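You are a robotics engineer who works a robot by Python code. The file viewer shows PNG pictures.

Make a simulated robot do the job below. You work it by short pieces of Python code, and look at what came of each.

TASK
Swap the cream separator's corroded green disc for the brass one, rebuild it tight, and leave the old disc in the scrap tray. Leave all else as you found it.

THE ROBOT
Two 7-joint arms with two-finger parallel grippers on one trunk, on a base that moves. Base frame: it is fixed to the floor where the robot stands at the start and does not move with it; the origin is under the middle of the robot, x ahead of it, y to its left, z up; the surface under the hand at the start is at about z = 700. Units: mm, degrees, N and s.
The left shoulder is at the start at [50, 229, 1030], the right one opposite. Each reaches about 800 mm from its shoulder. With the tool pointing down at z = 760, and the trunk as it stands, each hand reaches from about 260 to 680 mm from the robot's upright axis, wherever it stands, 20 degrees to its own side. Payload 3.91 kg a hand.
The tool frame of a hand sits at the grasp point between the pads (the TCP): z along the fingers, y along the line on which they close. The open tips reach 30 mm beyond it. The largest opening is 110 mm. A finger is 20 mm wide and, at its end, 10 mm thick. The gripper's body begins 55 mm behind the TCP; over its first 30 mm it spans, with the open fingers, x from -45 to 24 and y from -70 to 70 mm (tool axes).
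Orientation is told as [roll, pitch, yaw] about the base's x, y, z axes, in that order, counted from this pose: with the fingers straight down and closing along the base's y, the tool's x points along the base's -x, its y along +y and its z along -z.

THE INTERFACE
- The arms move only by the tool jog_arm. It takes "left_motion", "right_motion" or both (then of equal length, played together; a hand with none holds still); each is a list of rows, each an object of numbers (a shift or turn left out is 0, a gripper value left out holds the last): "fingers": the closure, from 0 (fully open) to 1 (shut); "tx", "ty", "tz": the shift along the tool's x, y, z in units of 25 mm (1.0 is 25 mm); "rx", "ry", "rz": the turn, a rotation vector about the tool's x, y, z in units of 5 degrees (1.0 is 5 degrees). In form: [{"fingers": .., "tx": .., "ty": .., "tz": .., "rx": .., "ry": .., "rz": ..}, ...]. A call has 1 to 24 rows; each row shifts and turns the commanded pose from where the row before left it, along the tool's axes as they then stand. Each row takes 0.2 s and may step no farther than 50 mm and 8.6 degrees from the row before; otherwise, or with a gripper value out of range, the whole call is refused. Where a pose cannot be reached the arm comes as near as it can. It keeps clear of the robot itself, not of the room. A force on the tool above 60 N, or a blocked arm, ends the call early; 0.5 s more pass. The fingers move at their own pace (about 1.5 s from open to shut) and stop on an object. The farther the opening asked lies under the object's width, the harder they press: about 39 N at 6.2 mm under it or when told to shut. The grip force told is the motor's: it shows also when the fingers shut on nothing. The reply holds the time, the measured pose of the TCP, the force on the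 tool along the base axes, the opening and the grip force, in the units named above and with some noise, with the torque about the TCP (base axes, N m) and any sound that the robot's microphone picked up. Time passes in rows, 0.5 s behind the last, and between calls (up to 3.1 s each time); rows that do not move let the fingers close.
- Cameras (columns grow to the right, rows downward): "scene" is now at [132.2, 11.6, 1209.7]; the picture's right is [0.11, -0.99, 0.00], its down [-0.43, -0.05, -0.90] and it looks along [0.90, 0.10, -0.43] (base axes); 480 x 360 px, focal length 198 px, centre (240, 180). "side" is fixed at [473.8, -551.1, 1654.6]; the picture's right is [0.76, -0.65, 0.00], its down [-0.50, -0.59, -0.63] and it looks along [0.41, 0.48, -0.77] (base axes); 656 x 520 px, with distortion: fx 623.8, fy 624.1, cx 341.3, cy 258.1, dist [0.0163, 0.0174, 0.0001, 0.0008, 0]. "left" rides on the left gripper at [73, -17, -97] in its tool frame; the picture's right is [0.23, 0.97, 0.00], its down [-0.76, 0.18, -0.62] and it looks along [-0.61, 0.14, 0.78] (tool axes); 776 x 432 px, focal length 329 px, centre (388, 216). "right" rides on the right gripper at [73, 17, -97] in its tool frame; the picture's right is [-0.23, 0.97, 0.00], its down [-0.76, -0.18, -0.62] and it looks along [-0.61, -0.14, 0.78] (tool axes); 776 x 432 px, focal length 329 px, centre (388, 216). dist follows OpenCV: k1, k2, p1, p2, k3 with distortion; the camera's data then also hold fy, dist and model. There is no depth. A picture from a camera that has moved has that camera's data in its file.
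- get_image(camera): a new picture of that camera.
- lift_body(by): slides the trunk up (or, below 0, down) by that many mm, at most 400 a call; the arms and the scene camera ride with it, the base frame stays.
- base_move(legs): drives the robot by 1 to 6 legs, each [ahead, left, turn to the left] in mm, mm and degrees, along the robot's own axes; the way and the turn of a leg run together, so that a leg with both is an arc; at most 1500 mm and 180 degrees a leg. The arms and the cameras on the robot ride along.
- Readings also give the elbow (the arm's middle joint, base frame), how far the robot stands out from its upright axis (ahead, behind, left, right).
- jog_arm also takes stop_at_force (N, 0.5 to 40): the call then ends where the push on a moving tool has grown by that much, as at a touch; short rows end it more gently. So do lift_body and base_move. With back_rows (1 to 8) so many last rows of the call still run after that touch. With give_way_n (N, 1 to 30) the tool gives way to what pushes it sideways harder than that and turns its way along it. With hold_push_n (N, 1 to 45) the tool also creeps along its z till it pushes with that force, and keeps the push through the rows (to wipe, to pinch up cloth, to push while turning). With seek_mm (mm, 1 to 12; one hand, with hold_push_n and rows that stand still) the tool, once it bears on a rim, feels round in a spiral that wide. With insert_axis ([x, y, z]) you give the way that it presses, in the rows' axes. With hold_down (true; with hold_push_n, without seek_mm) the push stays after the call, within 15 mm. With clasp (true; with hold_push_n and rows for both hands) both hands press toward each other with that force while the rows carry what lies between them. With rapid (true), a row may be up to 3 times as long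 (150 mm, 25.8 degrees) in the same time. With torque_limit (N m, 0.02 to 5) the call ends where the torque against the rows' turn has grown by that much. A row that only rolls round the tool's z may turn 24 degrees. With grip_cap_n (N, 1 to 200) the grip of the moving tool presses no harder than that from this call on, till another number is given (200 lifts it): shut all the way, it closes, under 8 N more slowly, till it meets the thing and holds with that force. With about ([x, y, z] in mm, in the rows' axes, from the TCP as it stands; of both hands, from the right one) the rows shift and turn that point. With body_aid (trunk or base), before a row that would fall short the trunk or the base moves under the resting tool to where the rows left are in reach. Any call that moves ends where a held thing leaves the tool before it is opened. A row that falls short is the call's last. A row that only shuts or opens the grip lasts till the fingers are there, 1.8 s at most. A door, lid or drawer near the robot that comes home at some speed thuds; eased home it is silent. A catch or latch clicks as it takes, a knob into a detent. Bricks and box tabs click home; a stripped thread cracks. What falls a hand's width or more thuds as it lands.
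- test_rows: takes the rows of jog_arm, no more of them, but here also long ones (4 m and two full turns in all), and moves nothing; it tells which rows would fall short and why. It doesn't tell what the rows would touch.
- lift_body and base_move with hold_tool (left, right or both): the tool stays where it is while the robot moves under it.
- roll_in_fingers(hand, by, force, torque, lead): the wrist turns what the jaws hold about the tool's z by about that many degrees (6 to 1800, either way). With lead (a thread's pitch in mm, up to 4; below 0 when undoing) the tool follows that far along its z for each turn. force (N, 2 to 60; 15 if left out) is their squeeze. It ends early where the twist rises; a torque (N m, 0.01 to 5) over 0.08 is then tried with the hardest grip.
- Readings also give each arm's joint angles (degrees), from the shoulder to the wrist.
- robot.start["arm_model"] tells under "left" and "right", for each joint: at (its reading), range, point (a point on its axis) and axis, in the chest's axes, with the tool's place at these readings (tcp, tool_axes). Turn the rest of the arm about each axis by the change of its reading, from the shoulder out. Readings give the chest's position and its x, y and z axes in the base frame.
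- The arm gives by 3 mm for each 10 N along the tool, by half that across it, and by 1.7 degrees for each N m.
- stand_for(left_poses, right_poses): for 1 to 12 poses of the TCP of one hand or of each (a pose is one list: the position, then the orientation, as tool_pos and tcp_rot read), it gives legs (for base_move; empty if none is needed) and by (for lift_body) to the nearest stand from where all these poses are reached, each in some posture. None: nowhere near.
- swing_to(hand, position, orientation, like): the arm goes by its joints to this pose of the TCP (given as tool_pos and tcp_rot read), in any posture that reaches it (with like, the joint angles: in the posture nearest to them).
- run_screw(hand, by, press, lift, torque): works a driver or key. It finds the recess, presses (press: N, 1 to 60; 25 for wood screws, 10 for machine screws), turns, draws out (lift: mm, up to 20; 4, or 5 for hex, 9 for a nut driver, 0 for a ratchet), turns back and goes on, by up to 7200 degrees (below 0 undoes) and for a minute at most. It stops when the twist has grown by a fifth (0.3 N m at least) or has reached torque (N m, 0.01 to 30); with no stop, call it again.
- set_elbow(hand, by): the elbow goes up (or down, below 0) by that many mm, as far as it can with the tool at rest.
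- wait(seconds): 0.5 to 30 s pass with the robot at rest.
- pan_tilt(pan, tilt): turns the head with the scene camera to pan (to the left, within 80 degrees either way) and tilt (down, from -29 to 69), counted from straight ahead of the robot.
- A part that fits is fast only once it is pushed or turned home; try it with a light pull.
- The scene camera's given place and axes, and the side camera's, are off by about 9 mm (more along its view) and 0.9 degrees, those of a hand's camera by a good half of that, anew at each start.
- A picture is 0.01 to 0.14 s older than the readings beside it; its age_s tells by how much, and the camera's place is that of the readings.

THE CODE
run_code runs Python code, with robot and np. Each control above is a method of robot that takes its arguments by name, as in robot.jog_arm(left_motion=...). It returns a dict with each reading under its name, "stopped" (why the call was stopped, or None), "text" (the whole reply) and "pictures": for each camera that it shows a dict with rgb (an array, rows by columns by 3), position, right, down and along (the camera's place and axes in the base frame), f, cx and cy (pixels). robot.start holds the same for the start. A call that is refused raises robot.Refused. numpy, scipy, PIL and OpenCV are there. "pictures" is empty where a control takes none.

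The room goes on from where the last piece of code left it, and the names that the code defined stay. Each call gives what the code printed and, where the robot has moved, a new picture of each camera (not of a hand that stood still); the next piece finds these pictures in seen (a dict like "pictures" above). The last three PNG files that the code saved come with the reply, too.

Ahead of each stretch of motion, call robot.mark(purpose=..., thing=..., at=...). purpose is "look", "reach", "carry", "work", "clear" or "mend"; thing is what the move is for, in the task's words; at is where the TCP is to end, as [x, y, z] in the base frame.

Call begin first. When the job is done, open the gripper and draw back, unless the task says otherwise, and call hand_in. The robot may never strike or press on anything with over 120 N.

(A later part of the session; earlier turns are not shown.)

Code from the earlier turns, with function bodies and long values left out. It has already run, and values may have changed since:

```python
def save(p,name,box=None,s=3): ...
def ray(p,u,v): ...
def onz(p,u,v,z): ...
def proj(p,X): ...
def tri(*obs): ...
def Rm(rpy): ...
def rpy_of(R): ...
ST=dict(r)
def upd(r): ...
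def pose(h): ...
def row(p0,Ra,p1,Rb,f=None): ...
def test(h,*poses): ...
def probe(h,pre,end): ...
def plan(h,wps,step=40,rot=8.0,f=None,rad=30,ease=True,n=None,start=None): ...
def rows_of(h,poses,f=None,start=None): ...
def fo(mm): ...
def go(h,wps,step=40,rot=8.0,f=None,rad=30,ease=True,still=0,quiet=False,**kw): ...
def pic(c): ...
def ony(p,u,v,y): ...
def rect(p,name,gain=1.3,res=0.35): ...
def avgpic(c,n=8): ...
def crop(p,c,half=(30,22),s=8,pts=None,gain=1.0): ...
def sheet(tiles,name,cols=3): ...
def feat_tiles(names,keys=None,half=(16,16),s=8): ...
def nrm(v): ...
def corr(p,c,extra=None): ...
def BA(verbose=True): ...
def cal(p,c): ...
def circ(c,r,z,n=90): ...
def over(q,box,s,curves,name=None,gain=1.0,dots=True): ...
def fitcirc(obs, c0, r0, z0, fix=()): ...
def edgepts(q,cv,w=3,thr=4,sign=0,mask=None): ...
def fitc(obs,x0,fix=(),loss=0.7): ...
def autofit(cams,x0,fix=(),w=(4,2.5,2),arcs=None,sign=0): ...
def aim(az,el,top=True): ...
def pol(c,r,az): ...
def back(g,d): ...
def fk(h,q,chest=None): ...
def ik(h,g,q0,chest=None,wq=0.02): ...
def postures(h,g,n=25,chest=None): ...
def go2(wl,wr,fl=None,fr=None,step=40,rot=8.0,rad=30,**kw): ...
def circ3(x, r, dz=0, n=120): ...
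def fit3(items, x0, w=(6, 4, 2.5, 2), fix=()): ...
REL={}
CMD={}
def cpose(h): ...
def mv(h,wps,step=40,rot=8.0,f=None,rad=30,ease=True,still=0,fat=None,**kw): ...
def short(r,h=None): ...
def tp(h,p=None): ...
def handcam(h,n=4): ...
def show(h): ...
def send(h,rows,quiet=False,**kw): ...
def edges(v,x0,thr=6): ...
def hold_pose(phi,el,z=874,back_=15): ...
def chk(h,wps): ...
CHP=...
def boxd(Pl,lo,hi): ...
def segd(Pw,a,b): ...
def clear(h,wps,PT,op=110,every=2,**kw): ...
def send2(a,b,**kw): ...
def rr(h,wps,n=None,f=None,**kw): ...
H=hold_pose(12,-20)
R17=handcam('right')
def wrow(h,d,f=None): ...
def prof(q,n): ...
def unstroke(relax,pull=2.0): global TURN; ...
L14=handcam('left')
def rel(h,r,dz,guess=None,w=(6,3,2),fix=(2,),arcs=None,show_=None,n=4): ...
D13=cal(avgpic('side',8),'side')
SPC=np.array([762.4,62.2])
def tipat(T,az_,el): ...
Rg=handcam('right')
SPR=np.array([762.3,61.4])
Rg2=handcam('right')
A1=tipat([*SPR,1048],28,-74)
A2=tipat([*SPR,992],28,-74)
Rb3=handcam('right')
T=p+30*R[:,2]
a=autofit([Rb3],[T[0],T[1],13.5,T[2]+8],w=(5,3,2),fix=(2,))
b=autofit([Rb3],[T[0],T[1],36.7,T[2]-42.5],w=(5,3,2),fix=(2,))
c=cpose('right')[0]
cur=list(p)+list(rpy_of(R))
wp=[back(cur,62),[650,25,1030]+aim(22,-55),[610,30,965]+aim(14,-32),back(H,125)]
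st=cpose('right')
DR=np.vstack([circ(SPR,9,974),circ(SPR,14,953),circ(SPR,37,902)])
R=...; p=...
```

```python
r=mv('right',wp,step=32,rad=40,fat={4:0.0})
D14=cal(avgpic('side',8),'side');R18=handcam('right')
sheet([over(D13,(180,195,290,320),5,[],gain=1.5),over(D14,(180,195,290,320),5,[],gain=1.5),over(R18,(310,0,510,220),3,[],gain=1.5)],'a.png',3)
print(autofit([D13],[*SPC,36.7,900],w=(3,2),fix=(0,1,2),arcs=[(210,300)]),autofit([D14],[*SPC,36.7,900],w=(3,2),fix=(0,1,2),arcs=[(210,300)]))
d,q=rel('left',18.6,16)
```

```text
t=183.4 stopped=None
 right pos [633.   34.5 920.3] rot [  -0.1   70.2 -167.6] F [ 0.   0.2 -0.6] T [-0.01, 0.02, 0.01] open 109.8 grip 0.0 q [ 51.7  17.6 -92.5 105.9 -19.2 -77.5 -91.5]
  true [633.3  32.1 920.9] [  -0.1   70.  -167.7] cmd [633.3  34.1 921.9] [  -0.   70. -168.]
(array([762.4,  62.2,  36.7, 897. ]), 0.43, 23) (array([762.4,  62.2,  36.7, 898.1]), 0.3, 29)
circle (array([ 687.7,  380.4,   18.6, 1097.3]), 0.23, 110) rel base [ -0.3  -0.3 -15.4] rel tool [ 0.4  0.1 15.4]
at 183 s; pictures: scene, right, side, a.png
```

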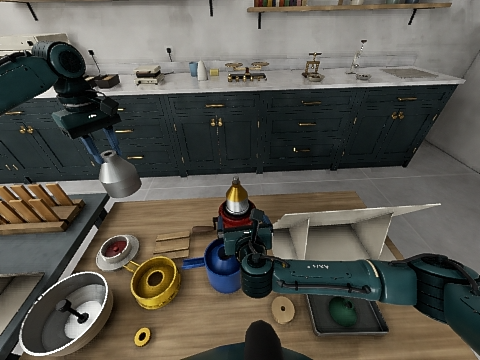

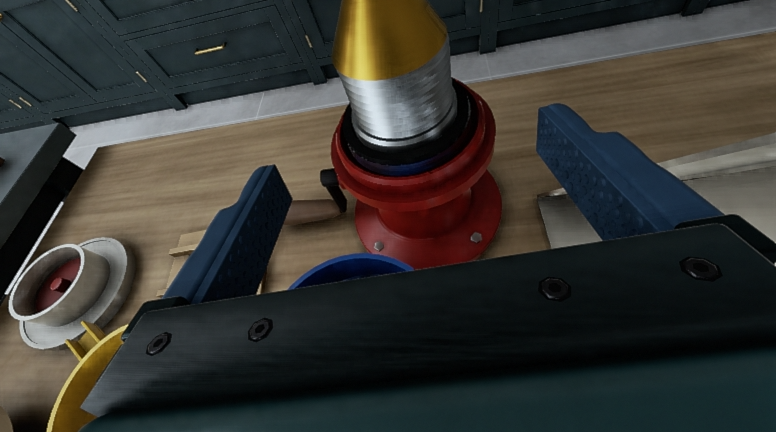

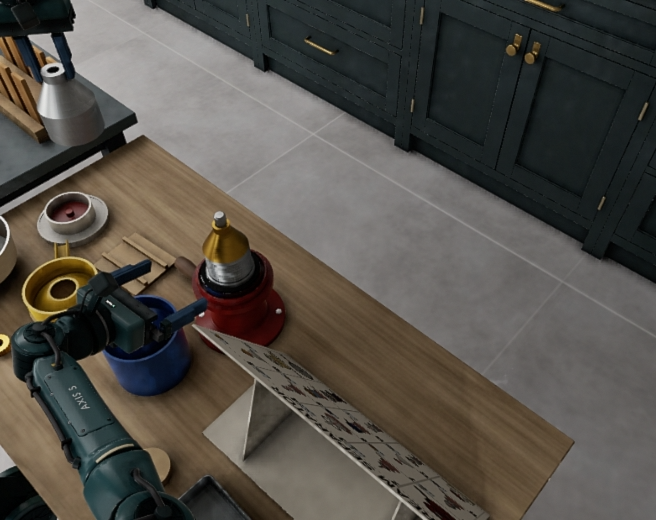

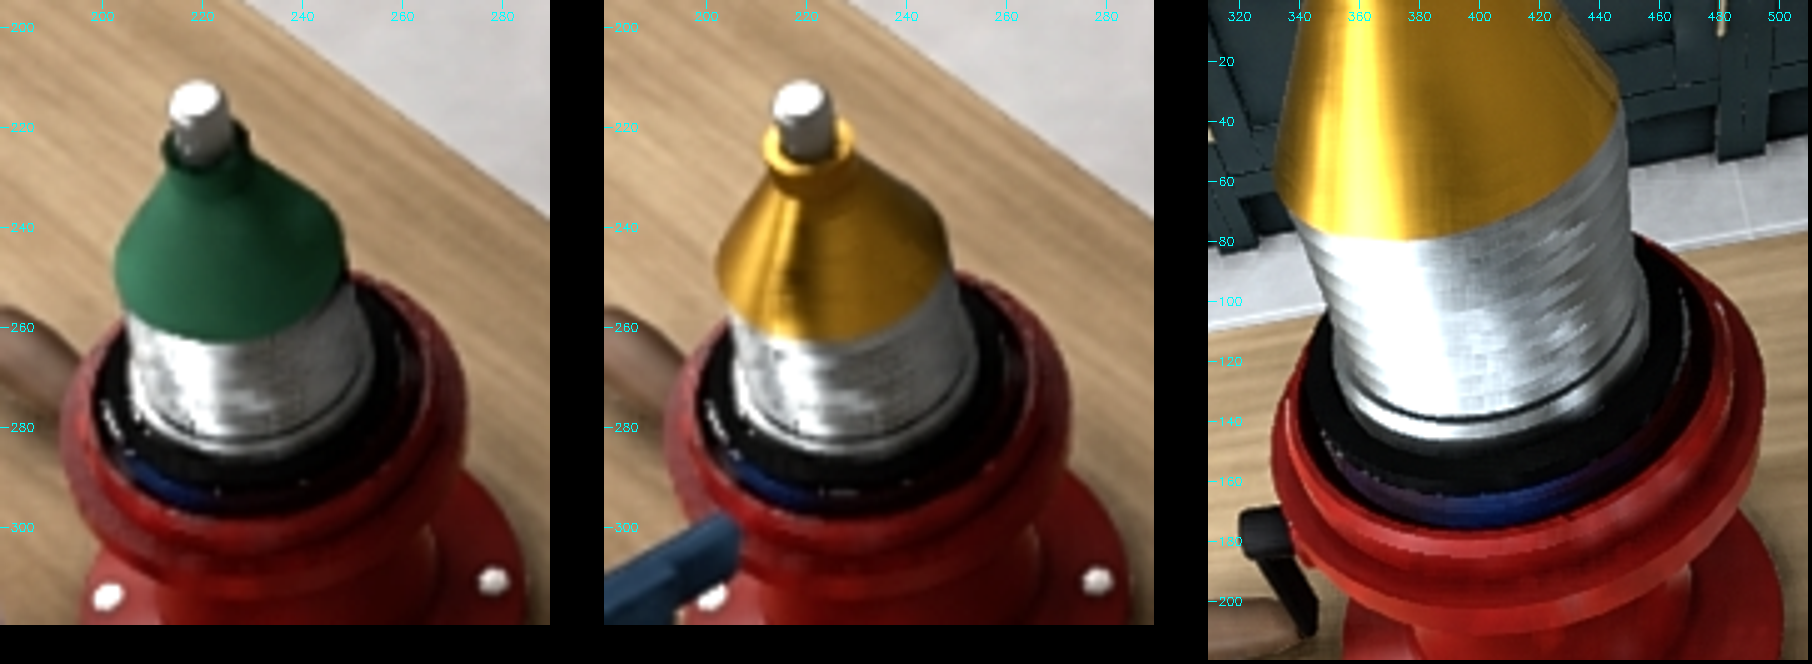

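```python
robot.mark(purpose='carry',thing='drum hood',at=[762.6,62,977])
r=mv('left',[[762.6,62,1135,0,0,45],[762.6,62,1042,0,0,45]],step=30,rad=18,still=1)
R19=handcam('right');L15=handcam('left');p,R=tp('left')
hb=autofit([R19],[*SPC,45,p[2]-131.5],w=(6,3,2),arcs=[(120,265)],fix=(2,3));print('hood bottom',hb)
rg=autofit([R19],[*SPC,36.7,901],w=(5,3,2),arcs=[(130,255)],fix=(2,3));print('disc',rg)
print('ref',autofit([R18],[*SPC,36.7,901],w=(5,3,2),arcs=[(130,255)],fix=(2,3)))
hs=autofit([L15],[*SPC,68.4,819],w=(5,3,2),fix=(2,3));print('housing from left',hs,p)
print('ref at lift',autofit([L14],[*SPC,68.4,819],w=(5,3,2),fix=(2,3)),autofit([L14],[*SPC,6.8,974],w=(4,3,2),fix=(2,3)))
sheet([over(R19,(310,0,510,220),4,[circ(x[0][:2],x[0][2],x[0][3]) for x in(hb,rg)],gain=1.3),over(L15,(290,0,490,240),3.7,[circ(hs[0][:2],68.4,819)],gain=1.3)],'a.png',2)
```

```text
t=186.7 stopped=None
 left pos [ 758.8   64.2 1036.6] rot [-0.1 -0.5 44.6] F [-1.5 -0.5 -1.8] T [0.02, -0.01, 0.0] open 36.0 grip 38.9 q [ 90.8   6.7 -85.5  47.7  87.1 -93.8  85.7]
  true [ 757.4   63.3 1037.4] [-0.1 -0.4 44.8] cmd [ 762.6   62.  1042. ] [ 0.  0. 45.]
hood bottom (array([757. ,  62.3,  45. , 905.9]), 0.17, 43)
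disc (array([762.4,  62.2,  36.7, 901. ]), nan, 0)
ref (array([761.8,  61.7,  36.7, 901. ]), 0.24, 41)
housing from left (array([763. ,  61.3,  68.4, 819. ]), 0.26, 48) [ 757.4   63.3 1037.4]
ref at lift (array([764.3,  61.3,  68.4, 819. ]), 0.24, 51) (array([763.3,  62.3,   6.8, 974. ]), 0.25, 114)
at 187 s; pictures: scene, left, side, a.png
```

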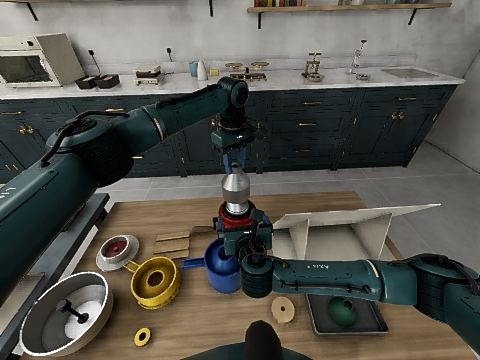

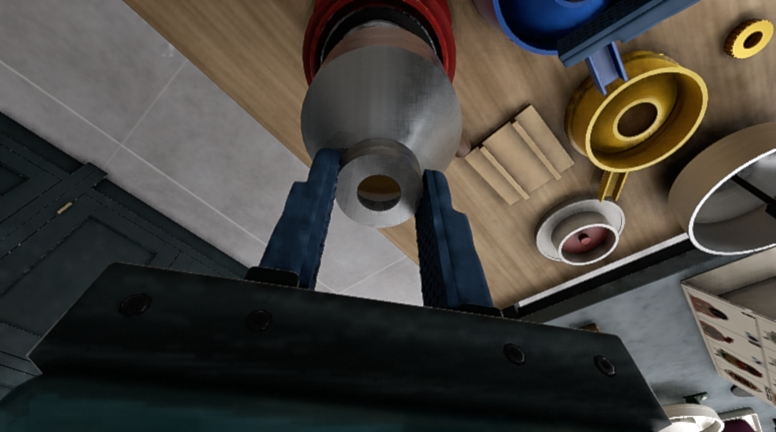

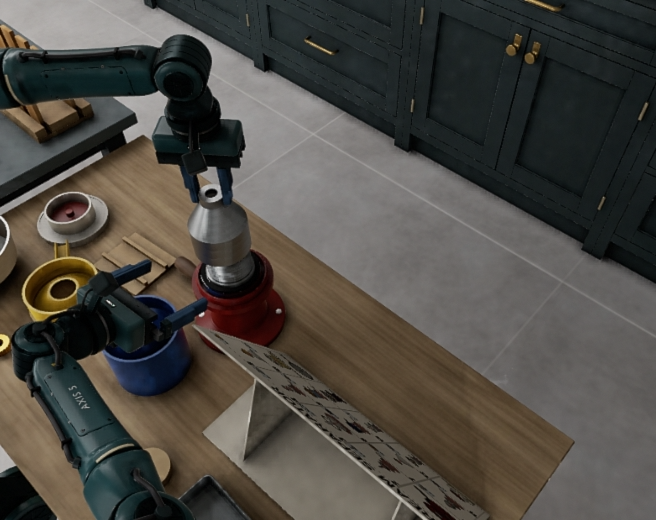

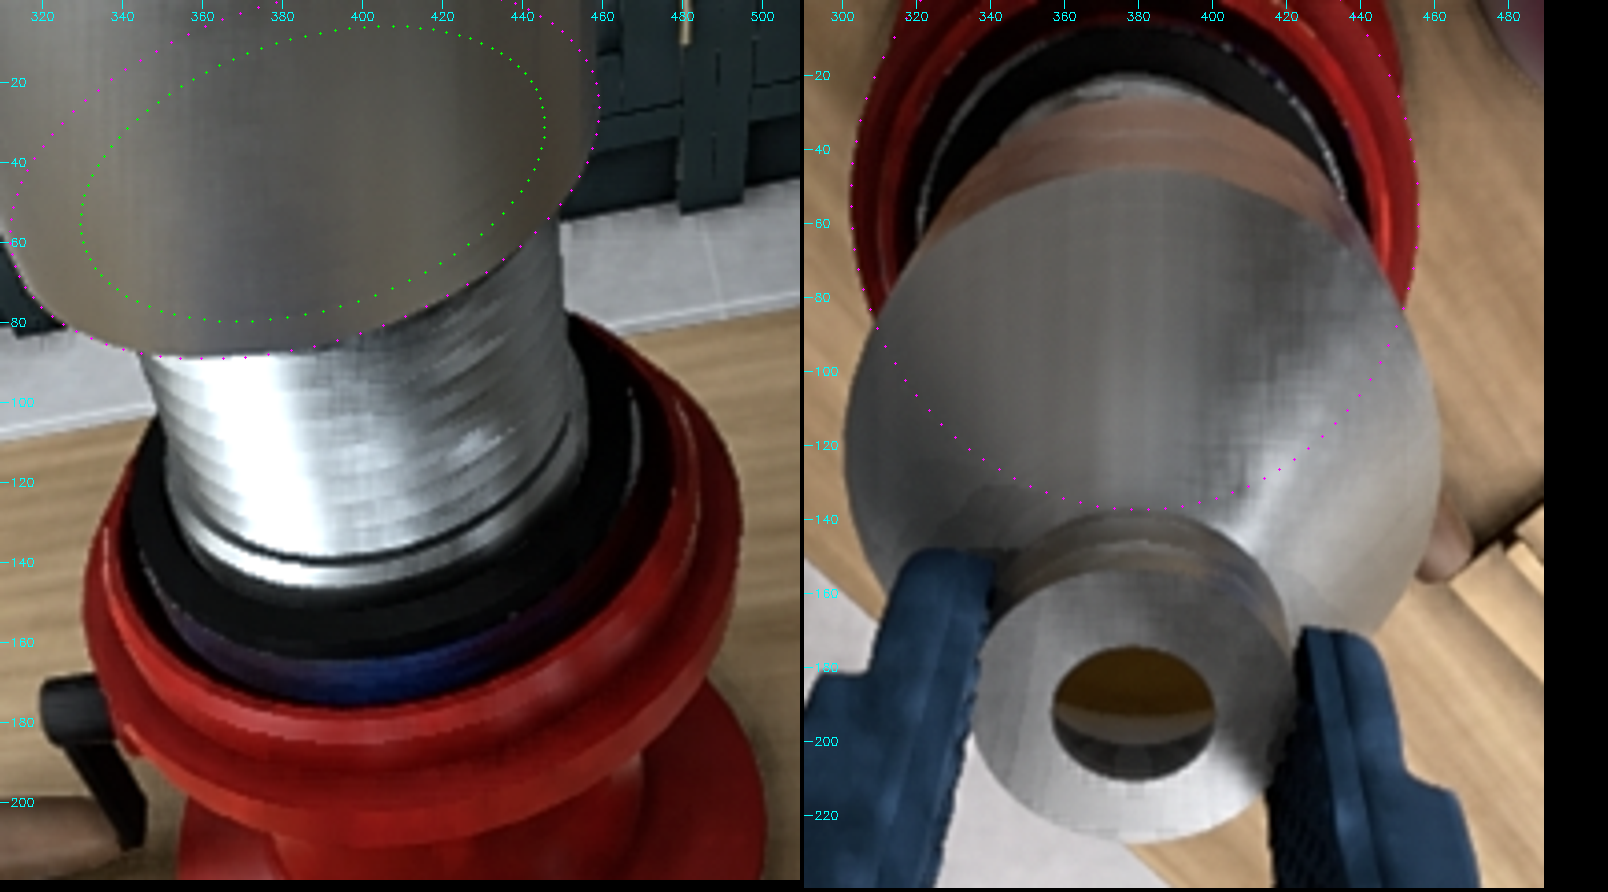

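```python
CMD['left']=tp('left');c=CMD['left'][0]
r=mv('left',[[762.2,62.2,c[2]-1,0,0,45],[762.2,62.2,1005,0,0,45]],step=6,ease=False,rad=1,stop_at_force=5)
def hoodcheck():
    R19=handcam('right');L15=handcam('left');p,R=tp('left')
    hb=autofit([R19],[*SPC,45,p[2]-131.5],w=(6,3,2),arcs=[(120,265)],fix=(2,3));print('hood bottom',hb)
    hs=autofit([L15],[*SPC,68.4,819],w=(5,3,2),fix=(2,3));print('housing from left',hs,p,'diff',hs[0][:2]-p[:2])
    sheet([over(R19,(310,0,510,220),4,[circ(x[0][:2],x[0][2],x[0][3]) for x in(hb,)],gain=1.3),over(L15,(290,0,490,240),3.7,[circ(hs[0][:2],68.4,819)],gain=1.6)],'a.png',2)
hoodcheck()
```

```text
t=188.7 stopped=None
 left pos [ 763.9   62.1 1006. ] rot [ 0.3 -0.1 44.7] F [-0.6  1.  -2.2] T [-0.04, -0.01, 0.0] open 36.0 grip 38.2 q [ 87.8   4.8 -85.8  43.6  85.6 -91.3  83.5]
  true [ 763.6   64.  1006.5] [ 0.3 -0.  45. ] cmd [ 762.2   62.2 1005. ] [ 0.  0. 45.]
hood bottom (array([762. ,  61.2,  45. , 875. ]), 0.24, 44)
housing from left (array([762.6,  63.1,  68.4, 819. ]), 0.38, 46) [ 763.6   64.  1006.5] diff [-1.  -0.9]
at 189 s; pictures: scene, left, side, a.png
```

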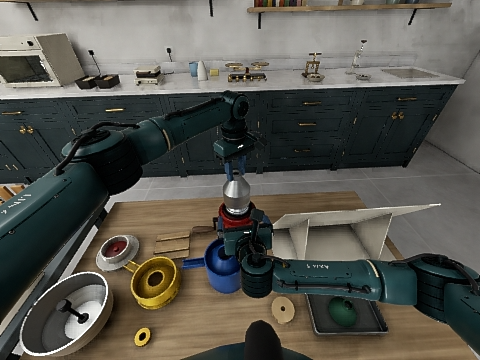

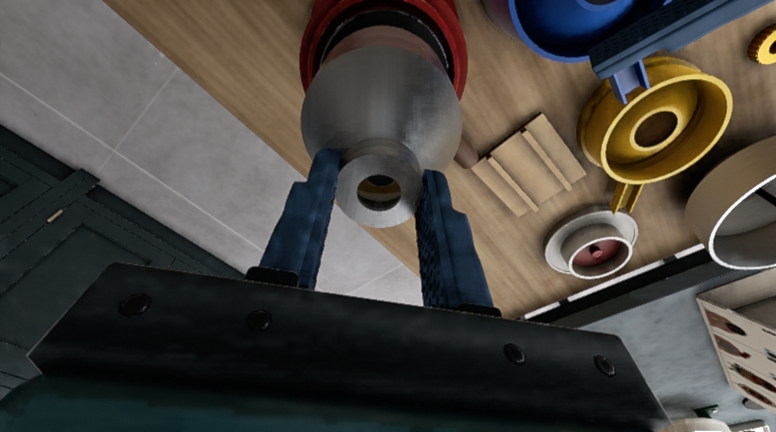

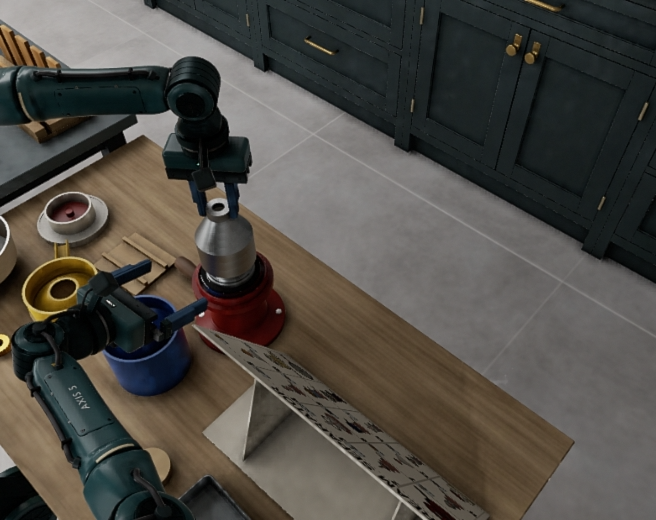

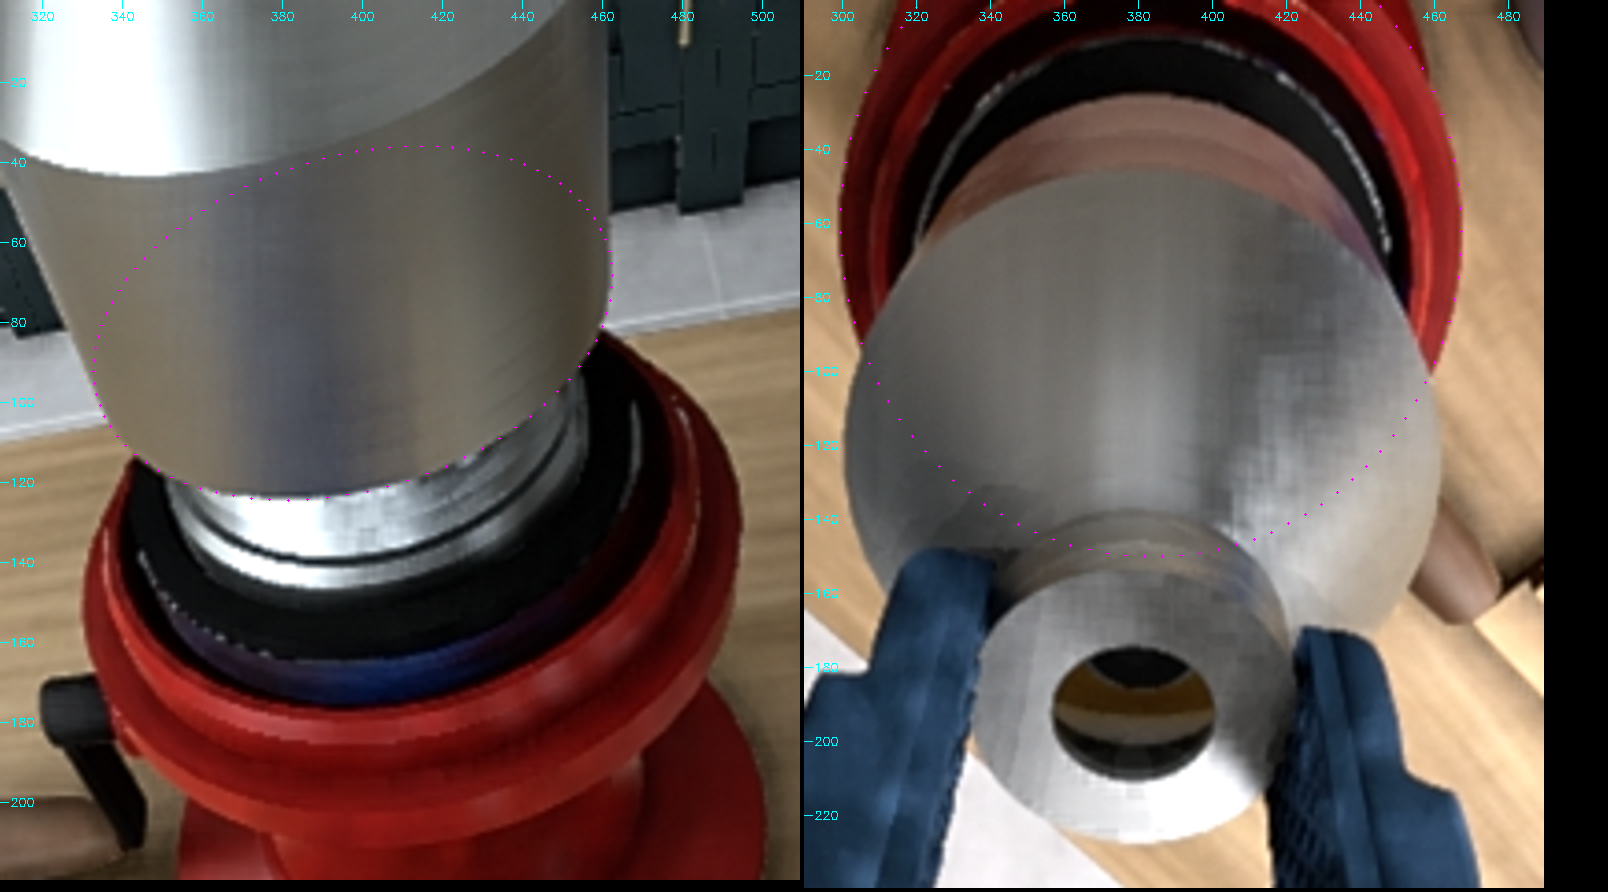

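```python
c=cpose('left')[0]
r=mv('left',[[c[0]-1,c[1],c[2]-5,0,0,45],[c[0]-1,c[1],969,0,0,45]],step=4,ease=False,rad=1,stop_at_force=8)
hoodcheck()
```

```text
t=191.4 stopped=stopped in row 10 (left hand): the force on the tool changed by as much as was asked; the commanded pose now lies on the row's line, as far along as the tool got
 left pos [762.5  61.9 975.8] rot [ 0.2 -0.2 44.8] F [0.2 1.4 0.3] T [0.0, -0.04, 0.04] open 36.0 grip 39.3 q [ 85.9   4.8 -88.3  43.7  86.1 -88.   83.7]
  true [763.3  62.5 976. ] [ 0.1 -0.  44.9] cmd [763.3  62.5 976. ] [ 0.1 -0.  44.9]
hood bottom (array([761.9,  60.8,  45. , 844.5]), 0.25, 49)
housing from left (array([764. ,  62.4,  68.4, 819. ]), 0.25, 51) [763.3  62.5 976. ] diff [ 0.7 -0. ]
at 191 s; pictures: scene, left, side, a.png
```

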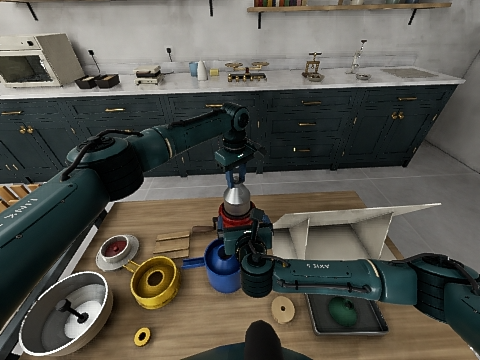

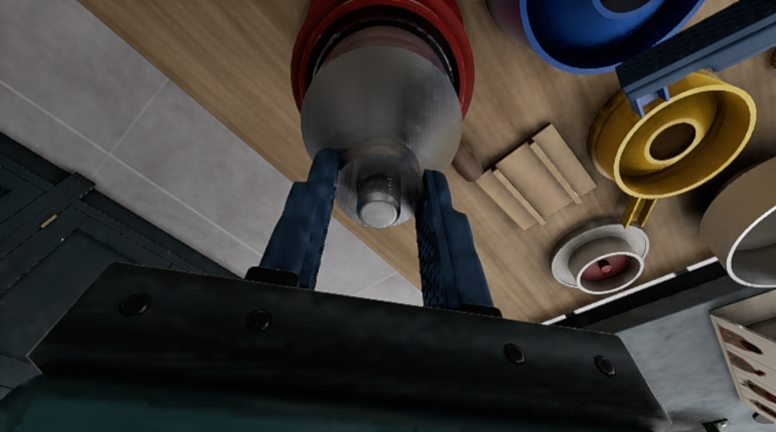

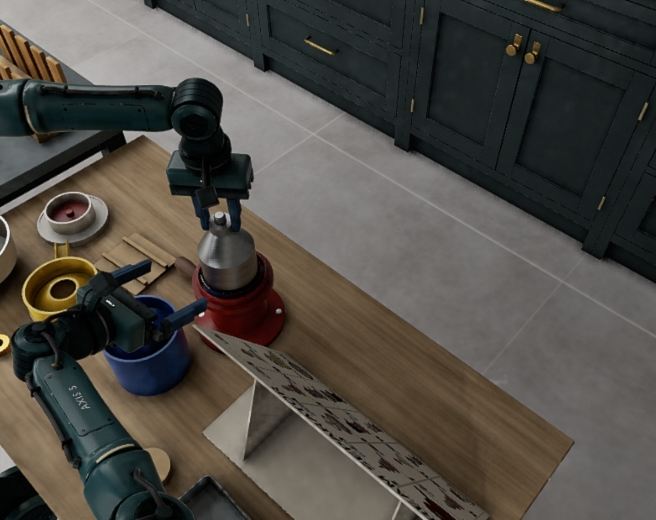

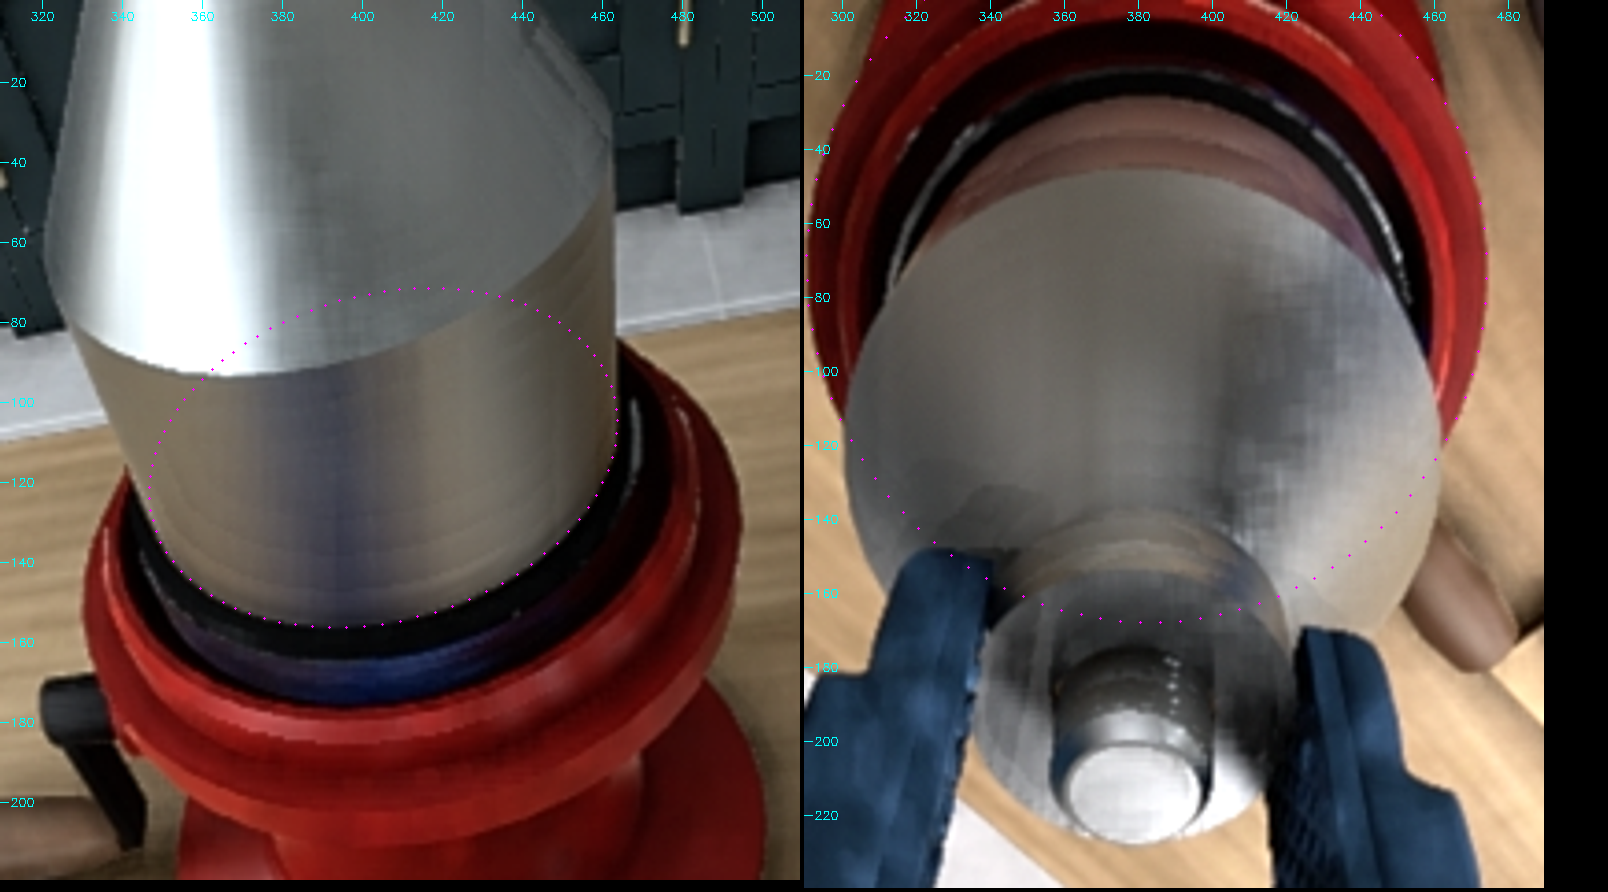

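```python
robot.mark(purpose='work',thing='drum hood',at=[763,62.5,974])
r=send('left',[{'tz':2.5/25},{'tx':0},{'tx':0}])
r=send('left',[{'tz':-2.2/25},{'fingers':fo(50)}],quiet=True)
CMD['right']=tp('right');SPC=np.array([761.9,61.2]);H=hold_pose(12,-20)
print(ST['right_elbow']);clear('right',[H],CHP,step=25)
```

```text
t=192.1 stopped=None
 left pos [762.4  62.  975.7] rot [ 0.   0.  44.7] F [-0.5  1.2  4.7] T [-0.03, -0.01, 0.0] open 36.0 grip 39.2 q [ 85.8   4.8 -88.3  43.6  86.1 -88.   83.6]
  true [763.2  62.6 976. ] [ 0.   0.  44.9] cmd [763.3  62.5 973.5] [ 0.1 -0.  44.9]
[445.9, -306.5, 1011.8]
[642.1  34.  917.1] fing 33 body 35 cam 73 wrist 87 fore 122 [ 52.   17.4 -92.1 104.1 -18.7 -75.9 -91.2] 0.0
[680.7  42.8 903.3] fing 34 body 35 cam 68 wrist 67 fore 91 [ 53.2  14.4 -91.2  94.2 -17.7 -69.2 -89.9] 0.0
[719.2  51.6 889.5] fing 42 body 36 cam 69 wrist 59 fore 62 [ 54.3  10.6 -90.6  83.2 -17.2 -62.1 -88.5] 0.0
[748.1  58.3 879.1] fing 56 body 38 cam 73 wrist 58 fore 43 [ 55.1   7.  -90.2  73.8 -17.2 -56.4 -87.2] 0.0
at 193 s; pictures: scene, left, side
```

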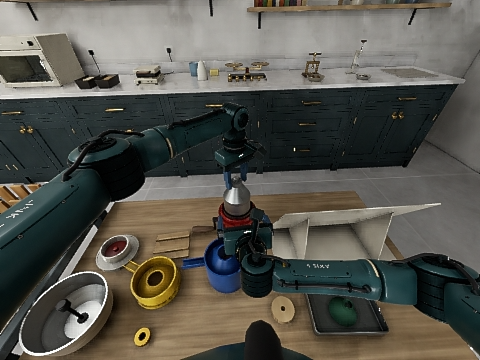

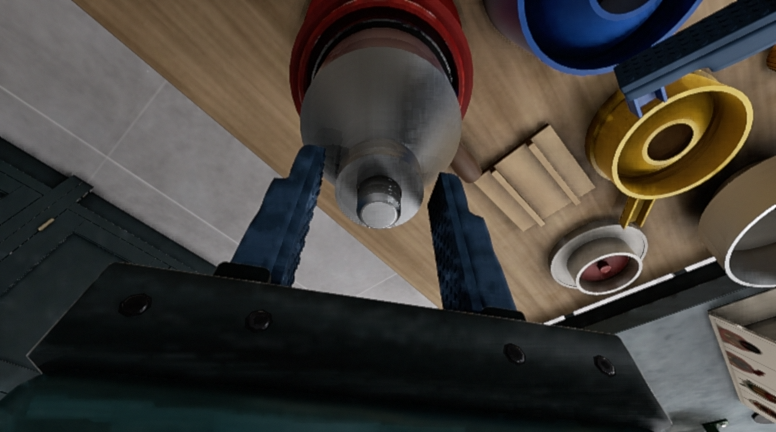

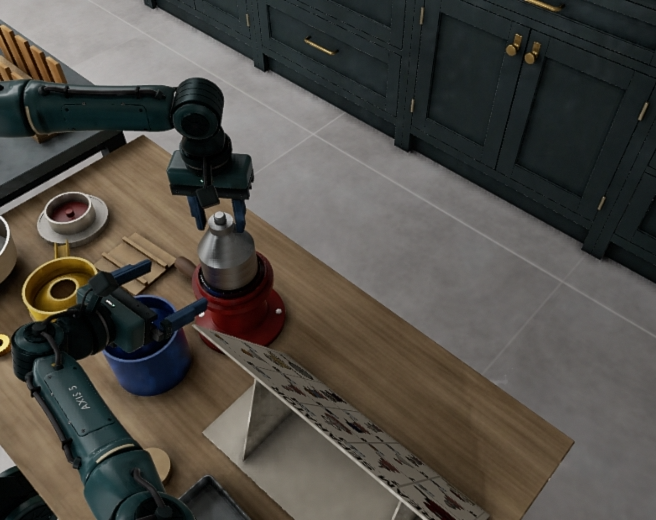

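```python
p=REL['nut'];c=cpose('left')[0]
robot.mark(purpose='reach',thing='drum nut',at=[p[0],p[1],765])
wl=[[c[0],c[1],1045,0,0,45],[620,260,1040,0,0,45],[p[0],p[1],860,0,0,45],[p[0],p[1],765,0,0,45]]
a=rr('left',wl,rad=50,step=40);b=[{'tx':0} for i in range(7)]+rr('right',[H],step=22);b+=[{'tx':0} for i in range(len(a)-len(b))]
print(len(a),len(b))
r=send2(a,b)
d,q=rel('left',18.8,52,show_='a.png')
R20=handcam('right');print('hood',autofit([R20],[*SPC,45,898.8],w=(6,3,2),arcs=[(110,275)],fix=(2,3)),autofit([R17],[*SPC,45,898.8],w=(6,3,2),arcs=[(110,275)],fix=(2,3)))
```

```text
19 19
t=197.2 stopped=None
 left pos [402.5 284.1 763.7] rot [ 0.2  0.2 45.2] F [-0.9 -0.3 -0.6] T [-0.01, -0.04, 0.02] open 50.2 grip 0.0 q [  52.3   70.1 -105.6  124.4   45.5  -59.2  114.3]
 right pos [749.5  59.6 880.9] rot [   0.1   70.  -168. ] F [ 1.  -0.3 -0.1] T [-0.02, -0.01, 0.01] open 109.8 grip 0.0 q [ 55.    6.5 -89.5  73.3 -17.1 -56.3 -87.9]
  true [403.  285.2 764.5] [ 0.3  0.3 45.2] cmd [404.5 287.1 765. ] [ 0.  0. 45.]
  true [750.8  58.5 881.8] [  -0.    70.  -168.2] cmd [748.1  58.3 879.1] [  -0.   70. -168.]
circle (array([403.7, 287.1,  18.8, 714.7]), 0.22, 119) rel base [  0.7   1.9 -49.8] rel tool [-2.1  0.5 49.8]
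hood (array([763.1,  61.1,  45. , 898.8]), 0.24, 49) (array([762. ,  60.9,  45. , 898.8]), 0.19, 50)
at 197 s; pictures: scene, right, left, side, a.png
```

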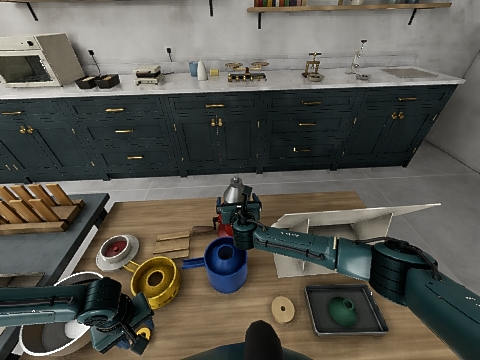

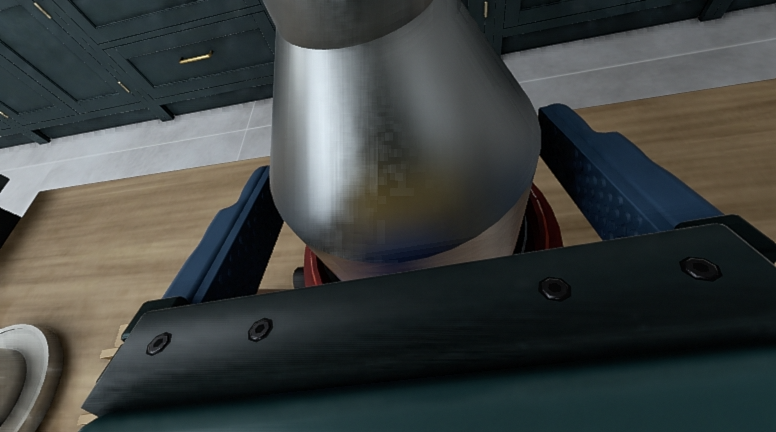

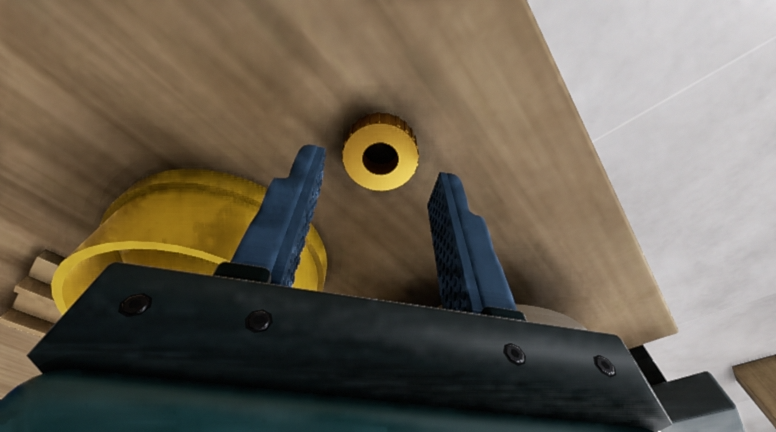

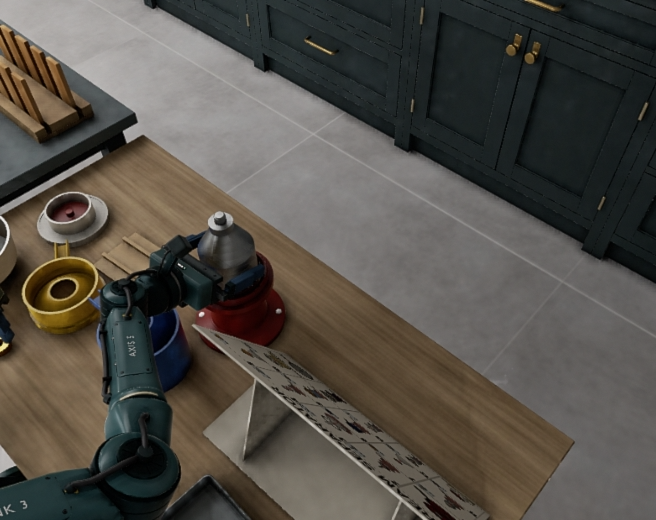

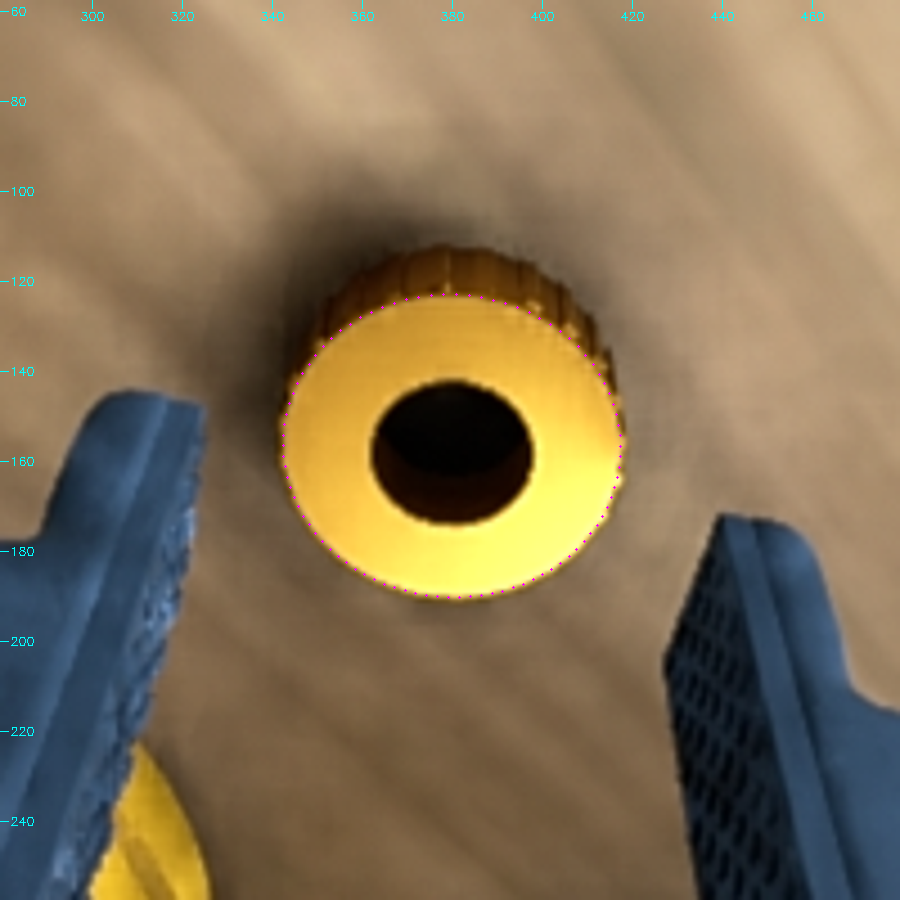

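```python
CMD['left']=tp('left');CMD['right']=tp('right');c=CMD['left'][0]
robot.mark(purpose='reach',thing='drum nut',at=[404,287.5,732])
r=mv('left',[[c[0]+1.1,c[1]+2.3,c[2]-32.3,0,0,45]],step=13,f=fo(46))
d,q=rel('left',18.8,18)
```

```text
t=198.3 stopped=None
 left pos [403.6 287.6 733.9] rot [ 0.  -0.1 44.6] F [-0.6 -0.2 -0.2] T [-0.02, 0.04, 0.04] open 46.0 grip 0.1 q [  50.4   66.9 -107.7  118.9   42.6  -54.9  115.1]
  true [403.8 287.2 734.1] [-0.1 -0.1 44.8] cmd [404.1 287.5 732.2] [ 0.  0. 45.]
circle (array([403.3, 286.4,  18.8, 713.7]), 0.22, 118) rel base [ -0.5  -0.7 -20.4] rel tool [ 0.9 -0.1 20.4]
at 198 s; pictures: scene, left, side
```

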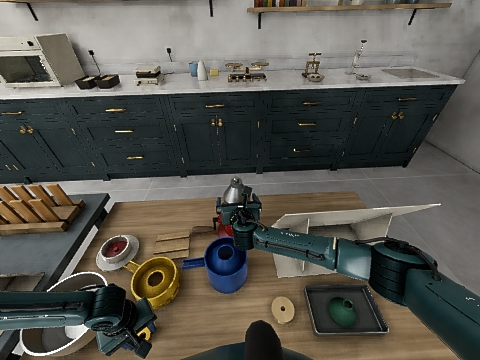

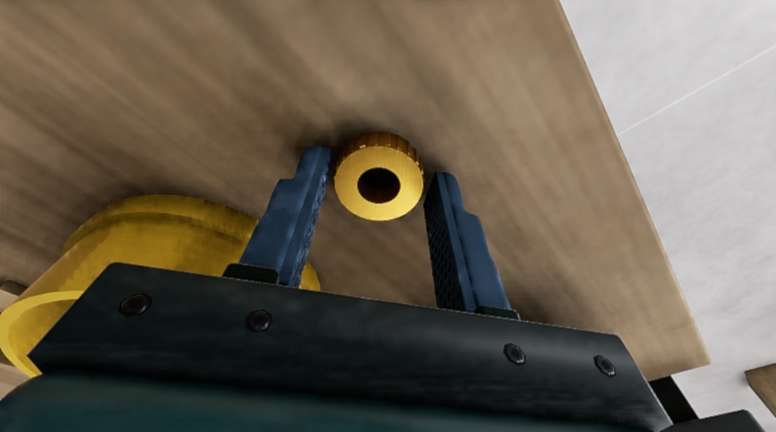

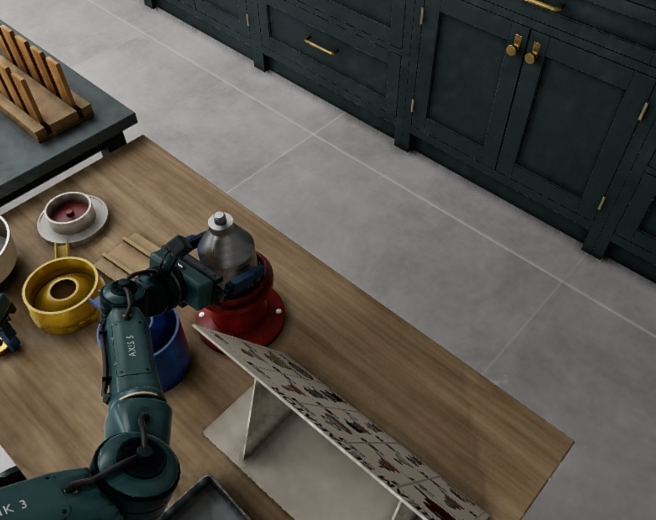

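```python
r=send('left',[{'tz':1.8/25,'tx':0.6/25},{'fingers':1.0}],quiet=True)
robot.mark(purpose='carry',thing='drum nut',at=[762.6,62,1005])
c=cpose('left')[0]
wl=[[c[0],c[1],870,0,0,45],[620,250,1050,0,0,80],[762.6,62.2,1060,0,0,118],[762.6,62.2,1022,0,0,120]]
chk('left',wl)
r=mv('left',wl,step=38,rad=50,still=1)
d,q=rel('left',18.8,18)
L16=q;p,R=tp('left')
hs=autofit([L16],[*SPC,68.4,819],w=(5,3,2),fix=(2,3),arcs=[(330,60)]);print('housing',hs)
hn=autofit([L16],[*SPC,18.6,960],w=(6,3,2),fix=(2,3),arcs=[(50,190)]);print('hood top',hn,hn[0][:2]-p[:2])
hh=autofit([L16],[*SPC,45,899],w=(6,3,2),fix=(2,3),arcs=[(20,220)]);print('hood shoulder',hh,hh[0][:2]-p[:2])
over(L16,(290,10,470,240),4.5,[circ(x[0][:2],x[0][2],x[0][3]) for x in(hn,hh)],'a.png',1.6)
```

```text
every row is in reach
t=203.9 stopped=None
 left pos [ 762.1   63.7 1026.1] rot [  0.    0.4 119.9] F [-0.5 -0.4 -0.7] T [0.0, -0.02, 0.02] open 36.8 grip 39.2 q [ 89.6   5.7 -84.7  45.   86.3 -93.2 159.1]
  true [ 762.1   65.7 1026.9] [  0.1   0.1 119.9] cmd [ 762.6   62.2 1022. ] [  0.   0. 120.]
circle (array([ 761.8,   65.3,   18.8, 1008.4]), 0.24, 120) rel base [ -0.3  -0.3 -18.5] rel tool [ 0.1  0.3 18.5]
housing (array([762.1,  65.1,  68.4, 819. ]), 0.2, 21)
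hood top (array([764.2,  61.9,  18.6, 960. ]), 0.44, 11) [ 2.1 -3.8]
hood shoulder (array([761. ,  65.2,  45. , 899. ]), 0.26, 45) [-1.1 -0.5]
at 204 s; pictures: scene, left, side, a.png
```

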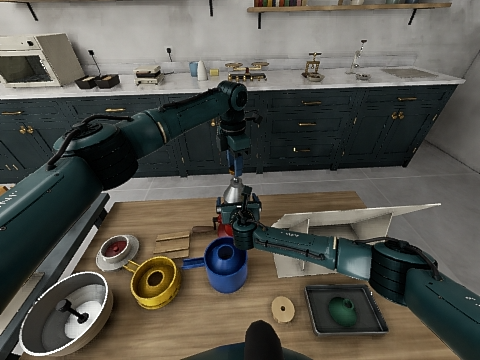

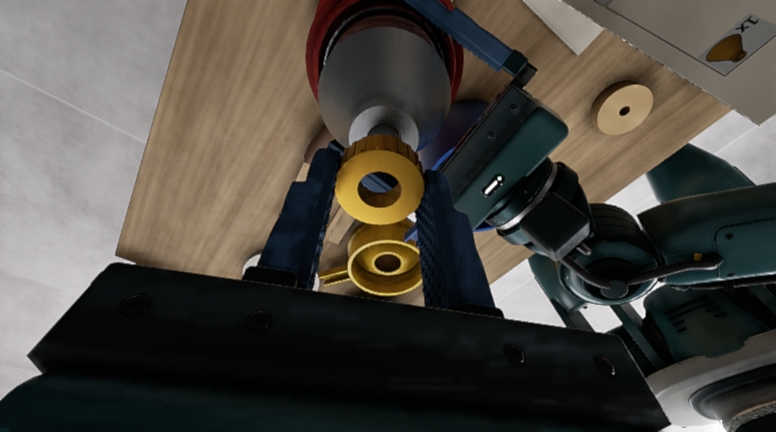

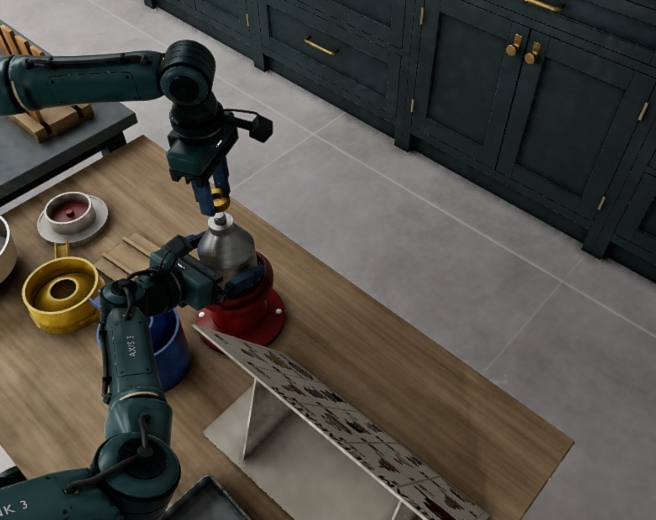

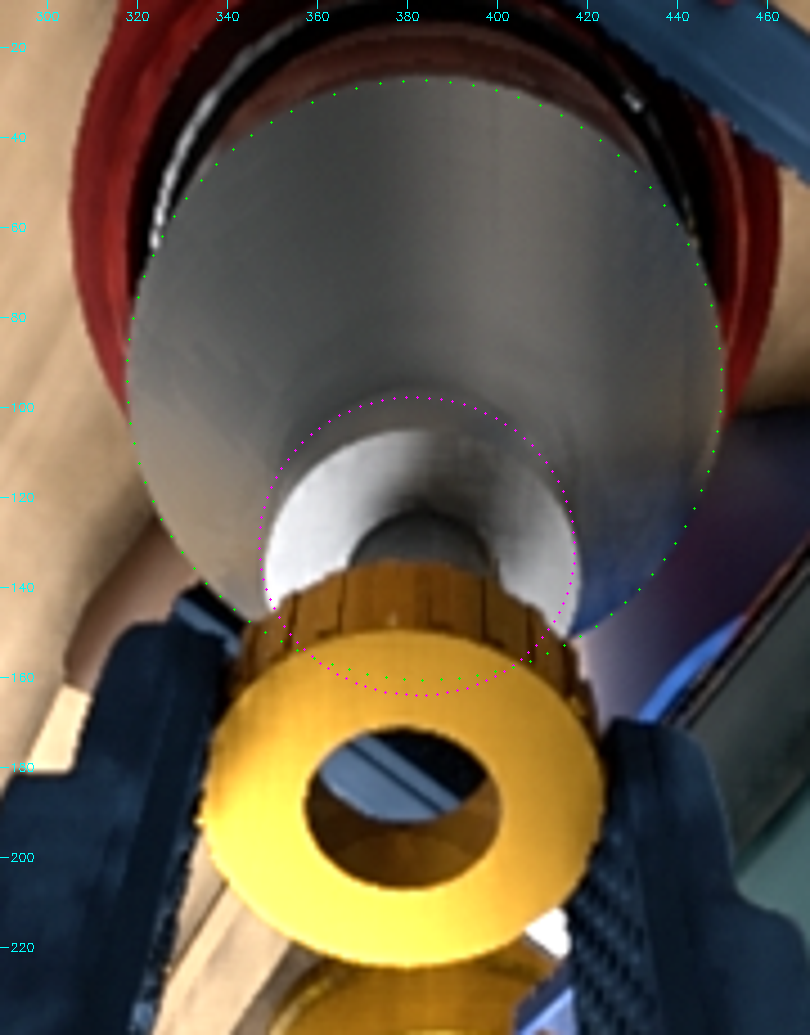

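```python
robot.mark(purpose='work',thing='drum hood, to hold it',at=H[:3])
R21=handcam('right');pr,Rr=tp('right');hr=autofit([R21],[*SPC,45,898.8],w=(6,3,2),arcs=[(110,275)],fix=(2,3));off=(np.r_[hr[0][:2],0]-np.r_[pr[:2],0])@Rr[:,1];print('lateral',off)
CMD['right']=(pr,Rr)
r=send('right',[{'fingers':1.0,'ty':float(off)/25},wrow('right',[0,0,-2.5]),wrow('right',[0,0,-2.5]),{'tx':0},{'tx':0}])
L16=handcam('left');p,R=tp('left')
hn=autofit([L16],[p[0]-1,p[1],18.6,p[2]-65],w=(4,3,2),fix=(2,),arcs=[(205,35)]);print('hood top',hn,hn[0][[0,1,3]]-p)
hh=autofit([L16],[p[0]-1,p[1],45,p[2]-126],w=(4,3,2),fix=(2,),arcs=[(180,60)]);print('hood shoulder',hh,hh[0][[0,1,3]]-p)
over(L16,(290,10,470,240),4.5,[circ(x[0][:2],x[0][2],x[0][3]) for x in(hn,hh)],'a.png',1.6)
```

```text
lateral 0.0671784738358544
t=205.4 stopped=None
 right pos [749.3  59.7 880.7] rot [   0.1   70.2 -168.1] F [-1.9 -2.1 13.3] T [-0.09, 0.17, 0.01] open 90.3 grip 39.1 q [ 54.8   6.4 -89.4  72.9 -17.6 -56.1 -87.7]
  true [749.4  59.1 882.8] [  -0.1   70.2 -168.2] cmd [750.7  58.6 876.8] [  -0.1   70.  -168.2]
hood top (array([763.1,  62.1,  18.6, 961.6]), 0.19, 56) [  0.5  -2.2 -65.6]
hood shoulder (array([763. ,  62.8,  45. , 899.9]), 0.26, 72) [   0.4   -1.5 -127.3]
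at 205 s; pictures: scene, right, side, a.png
```

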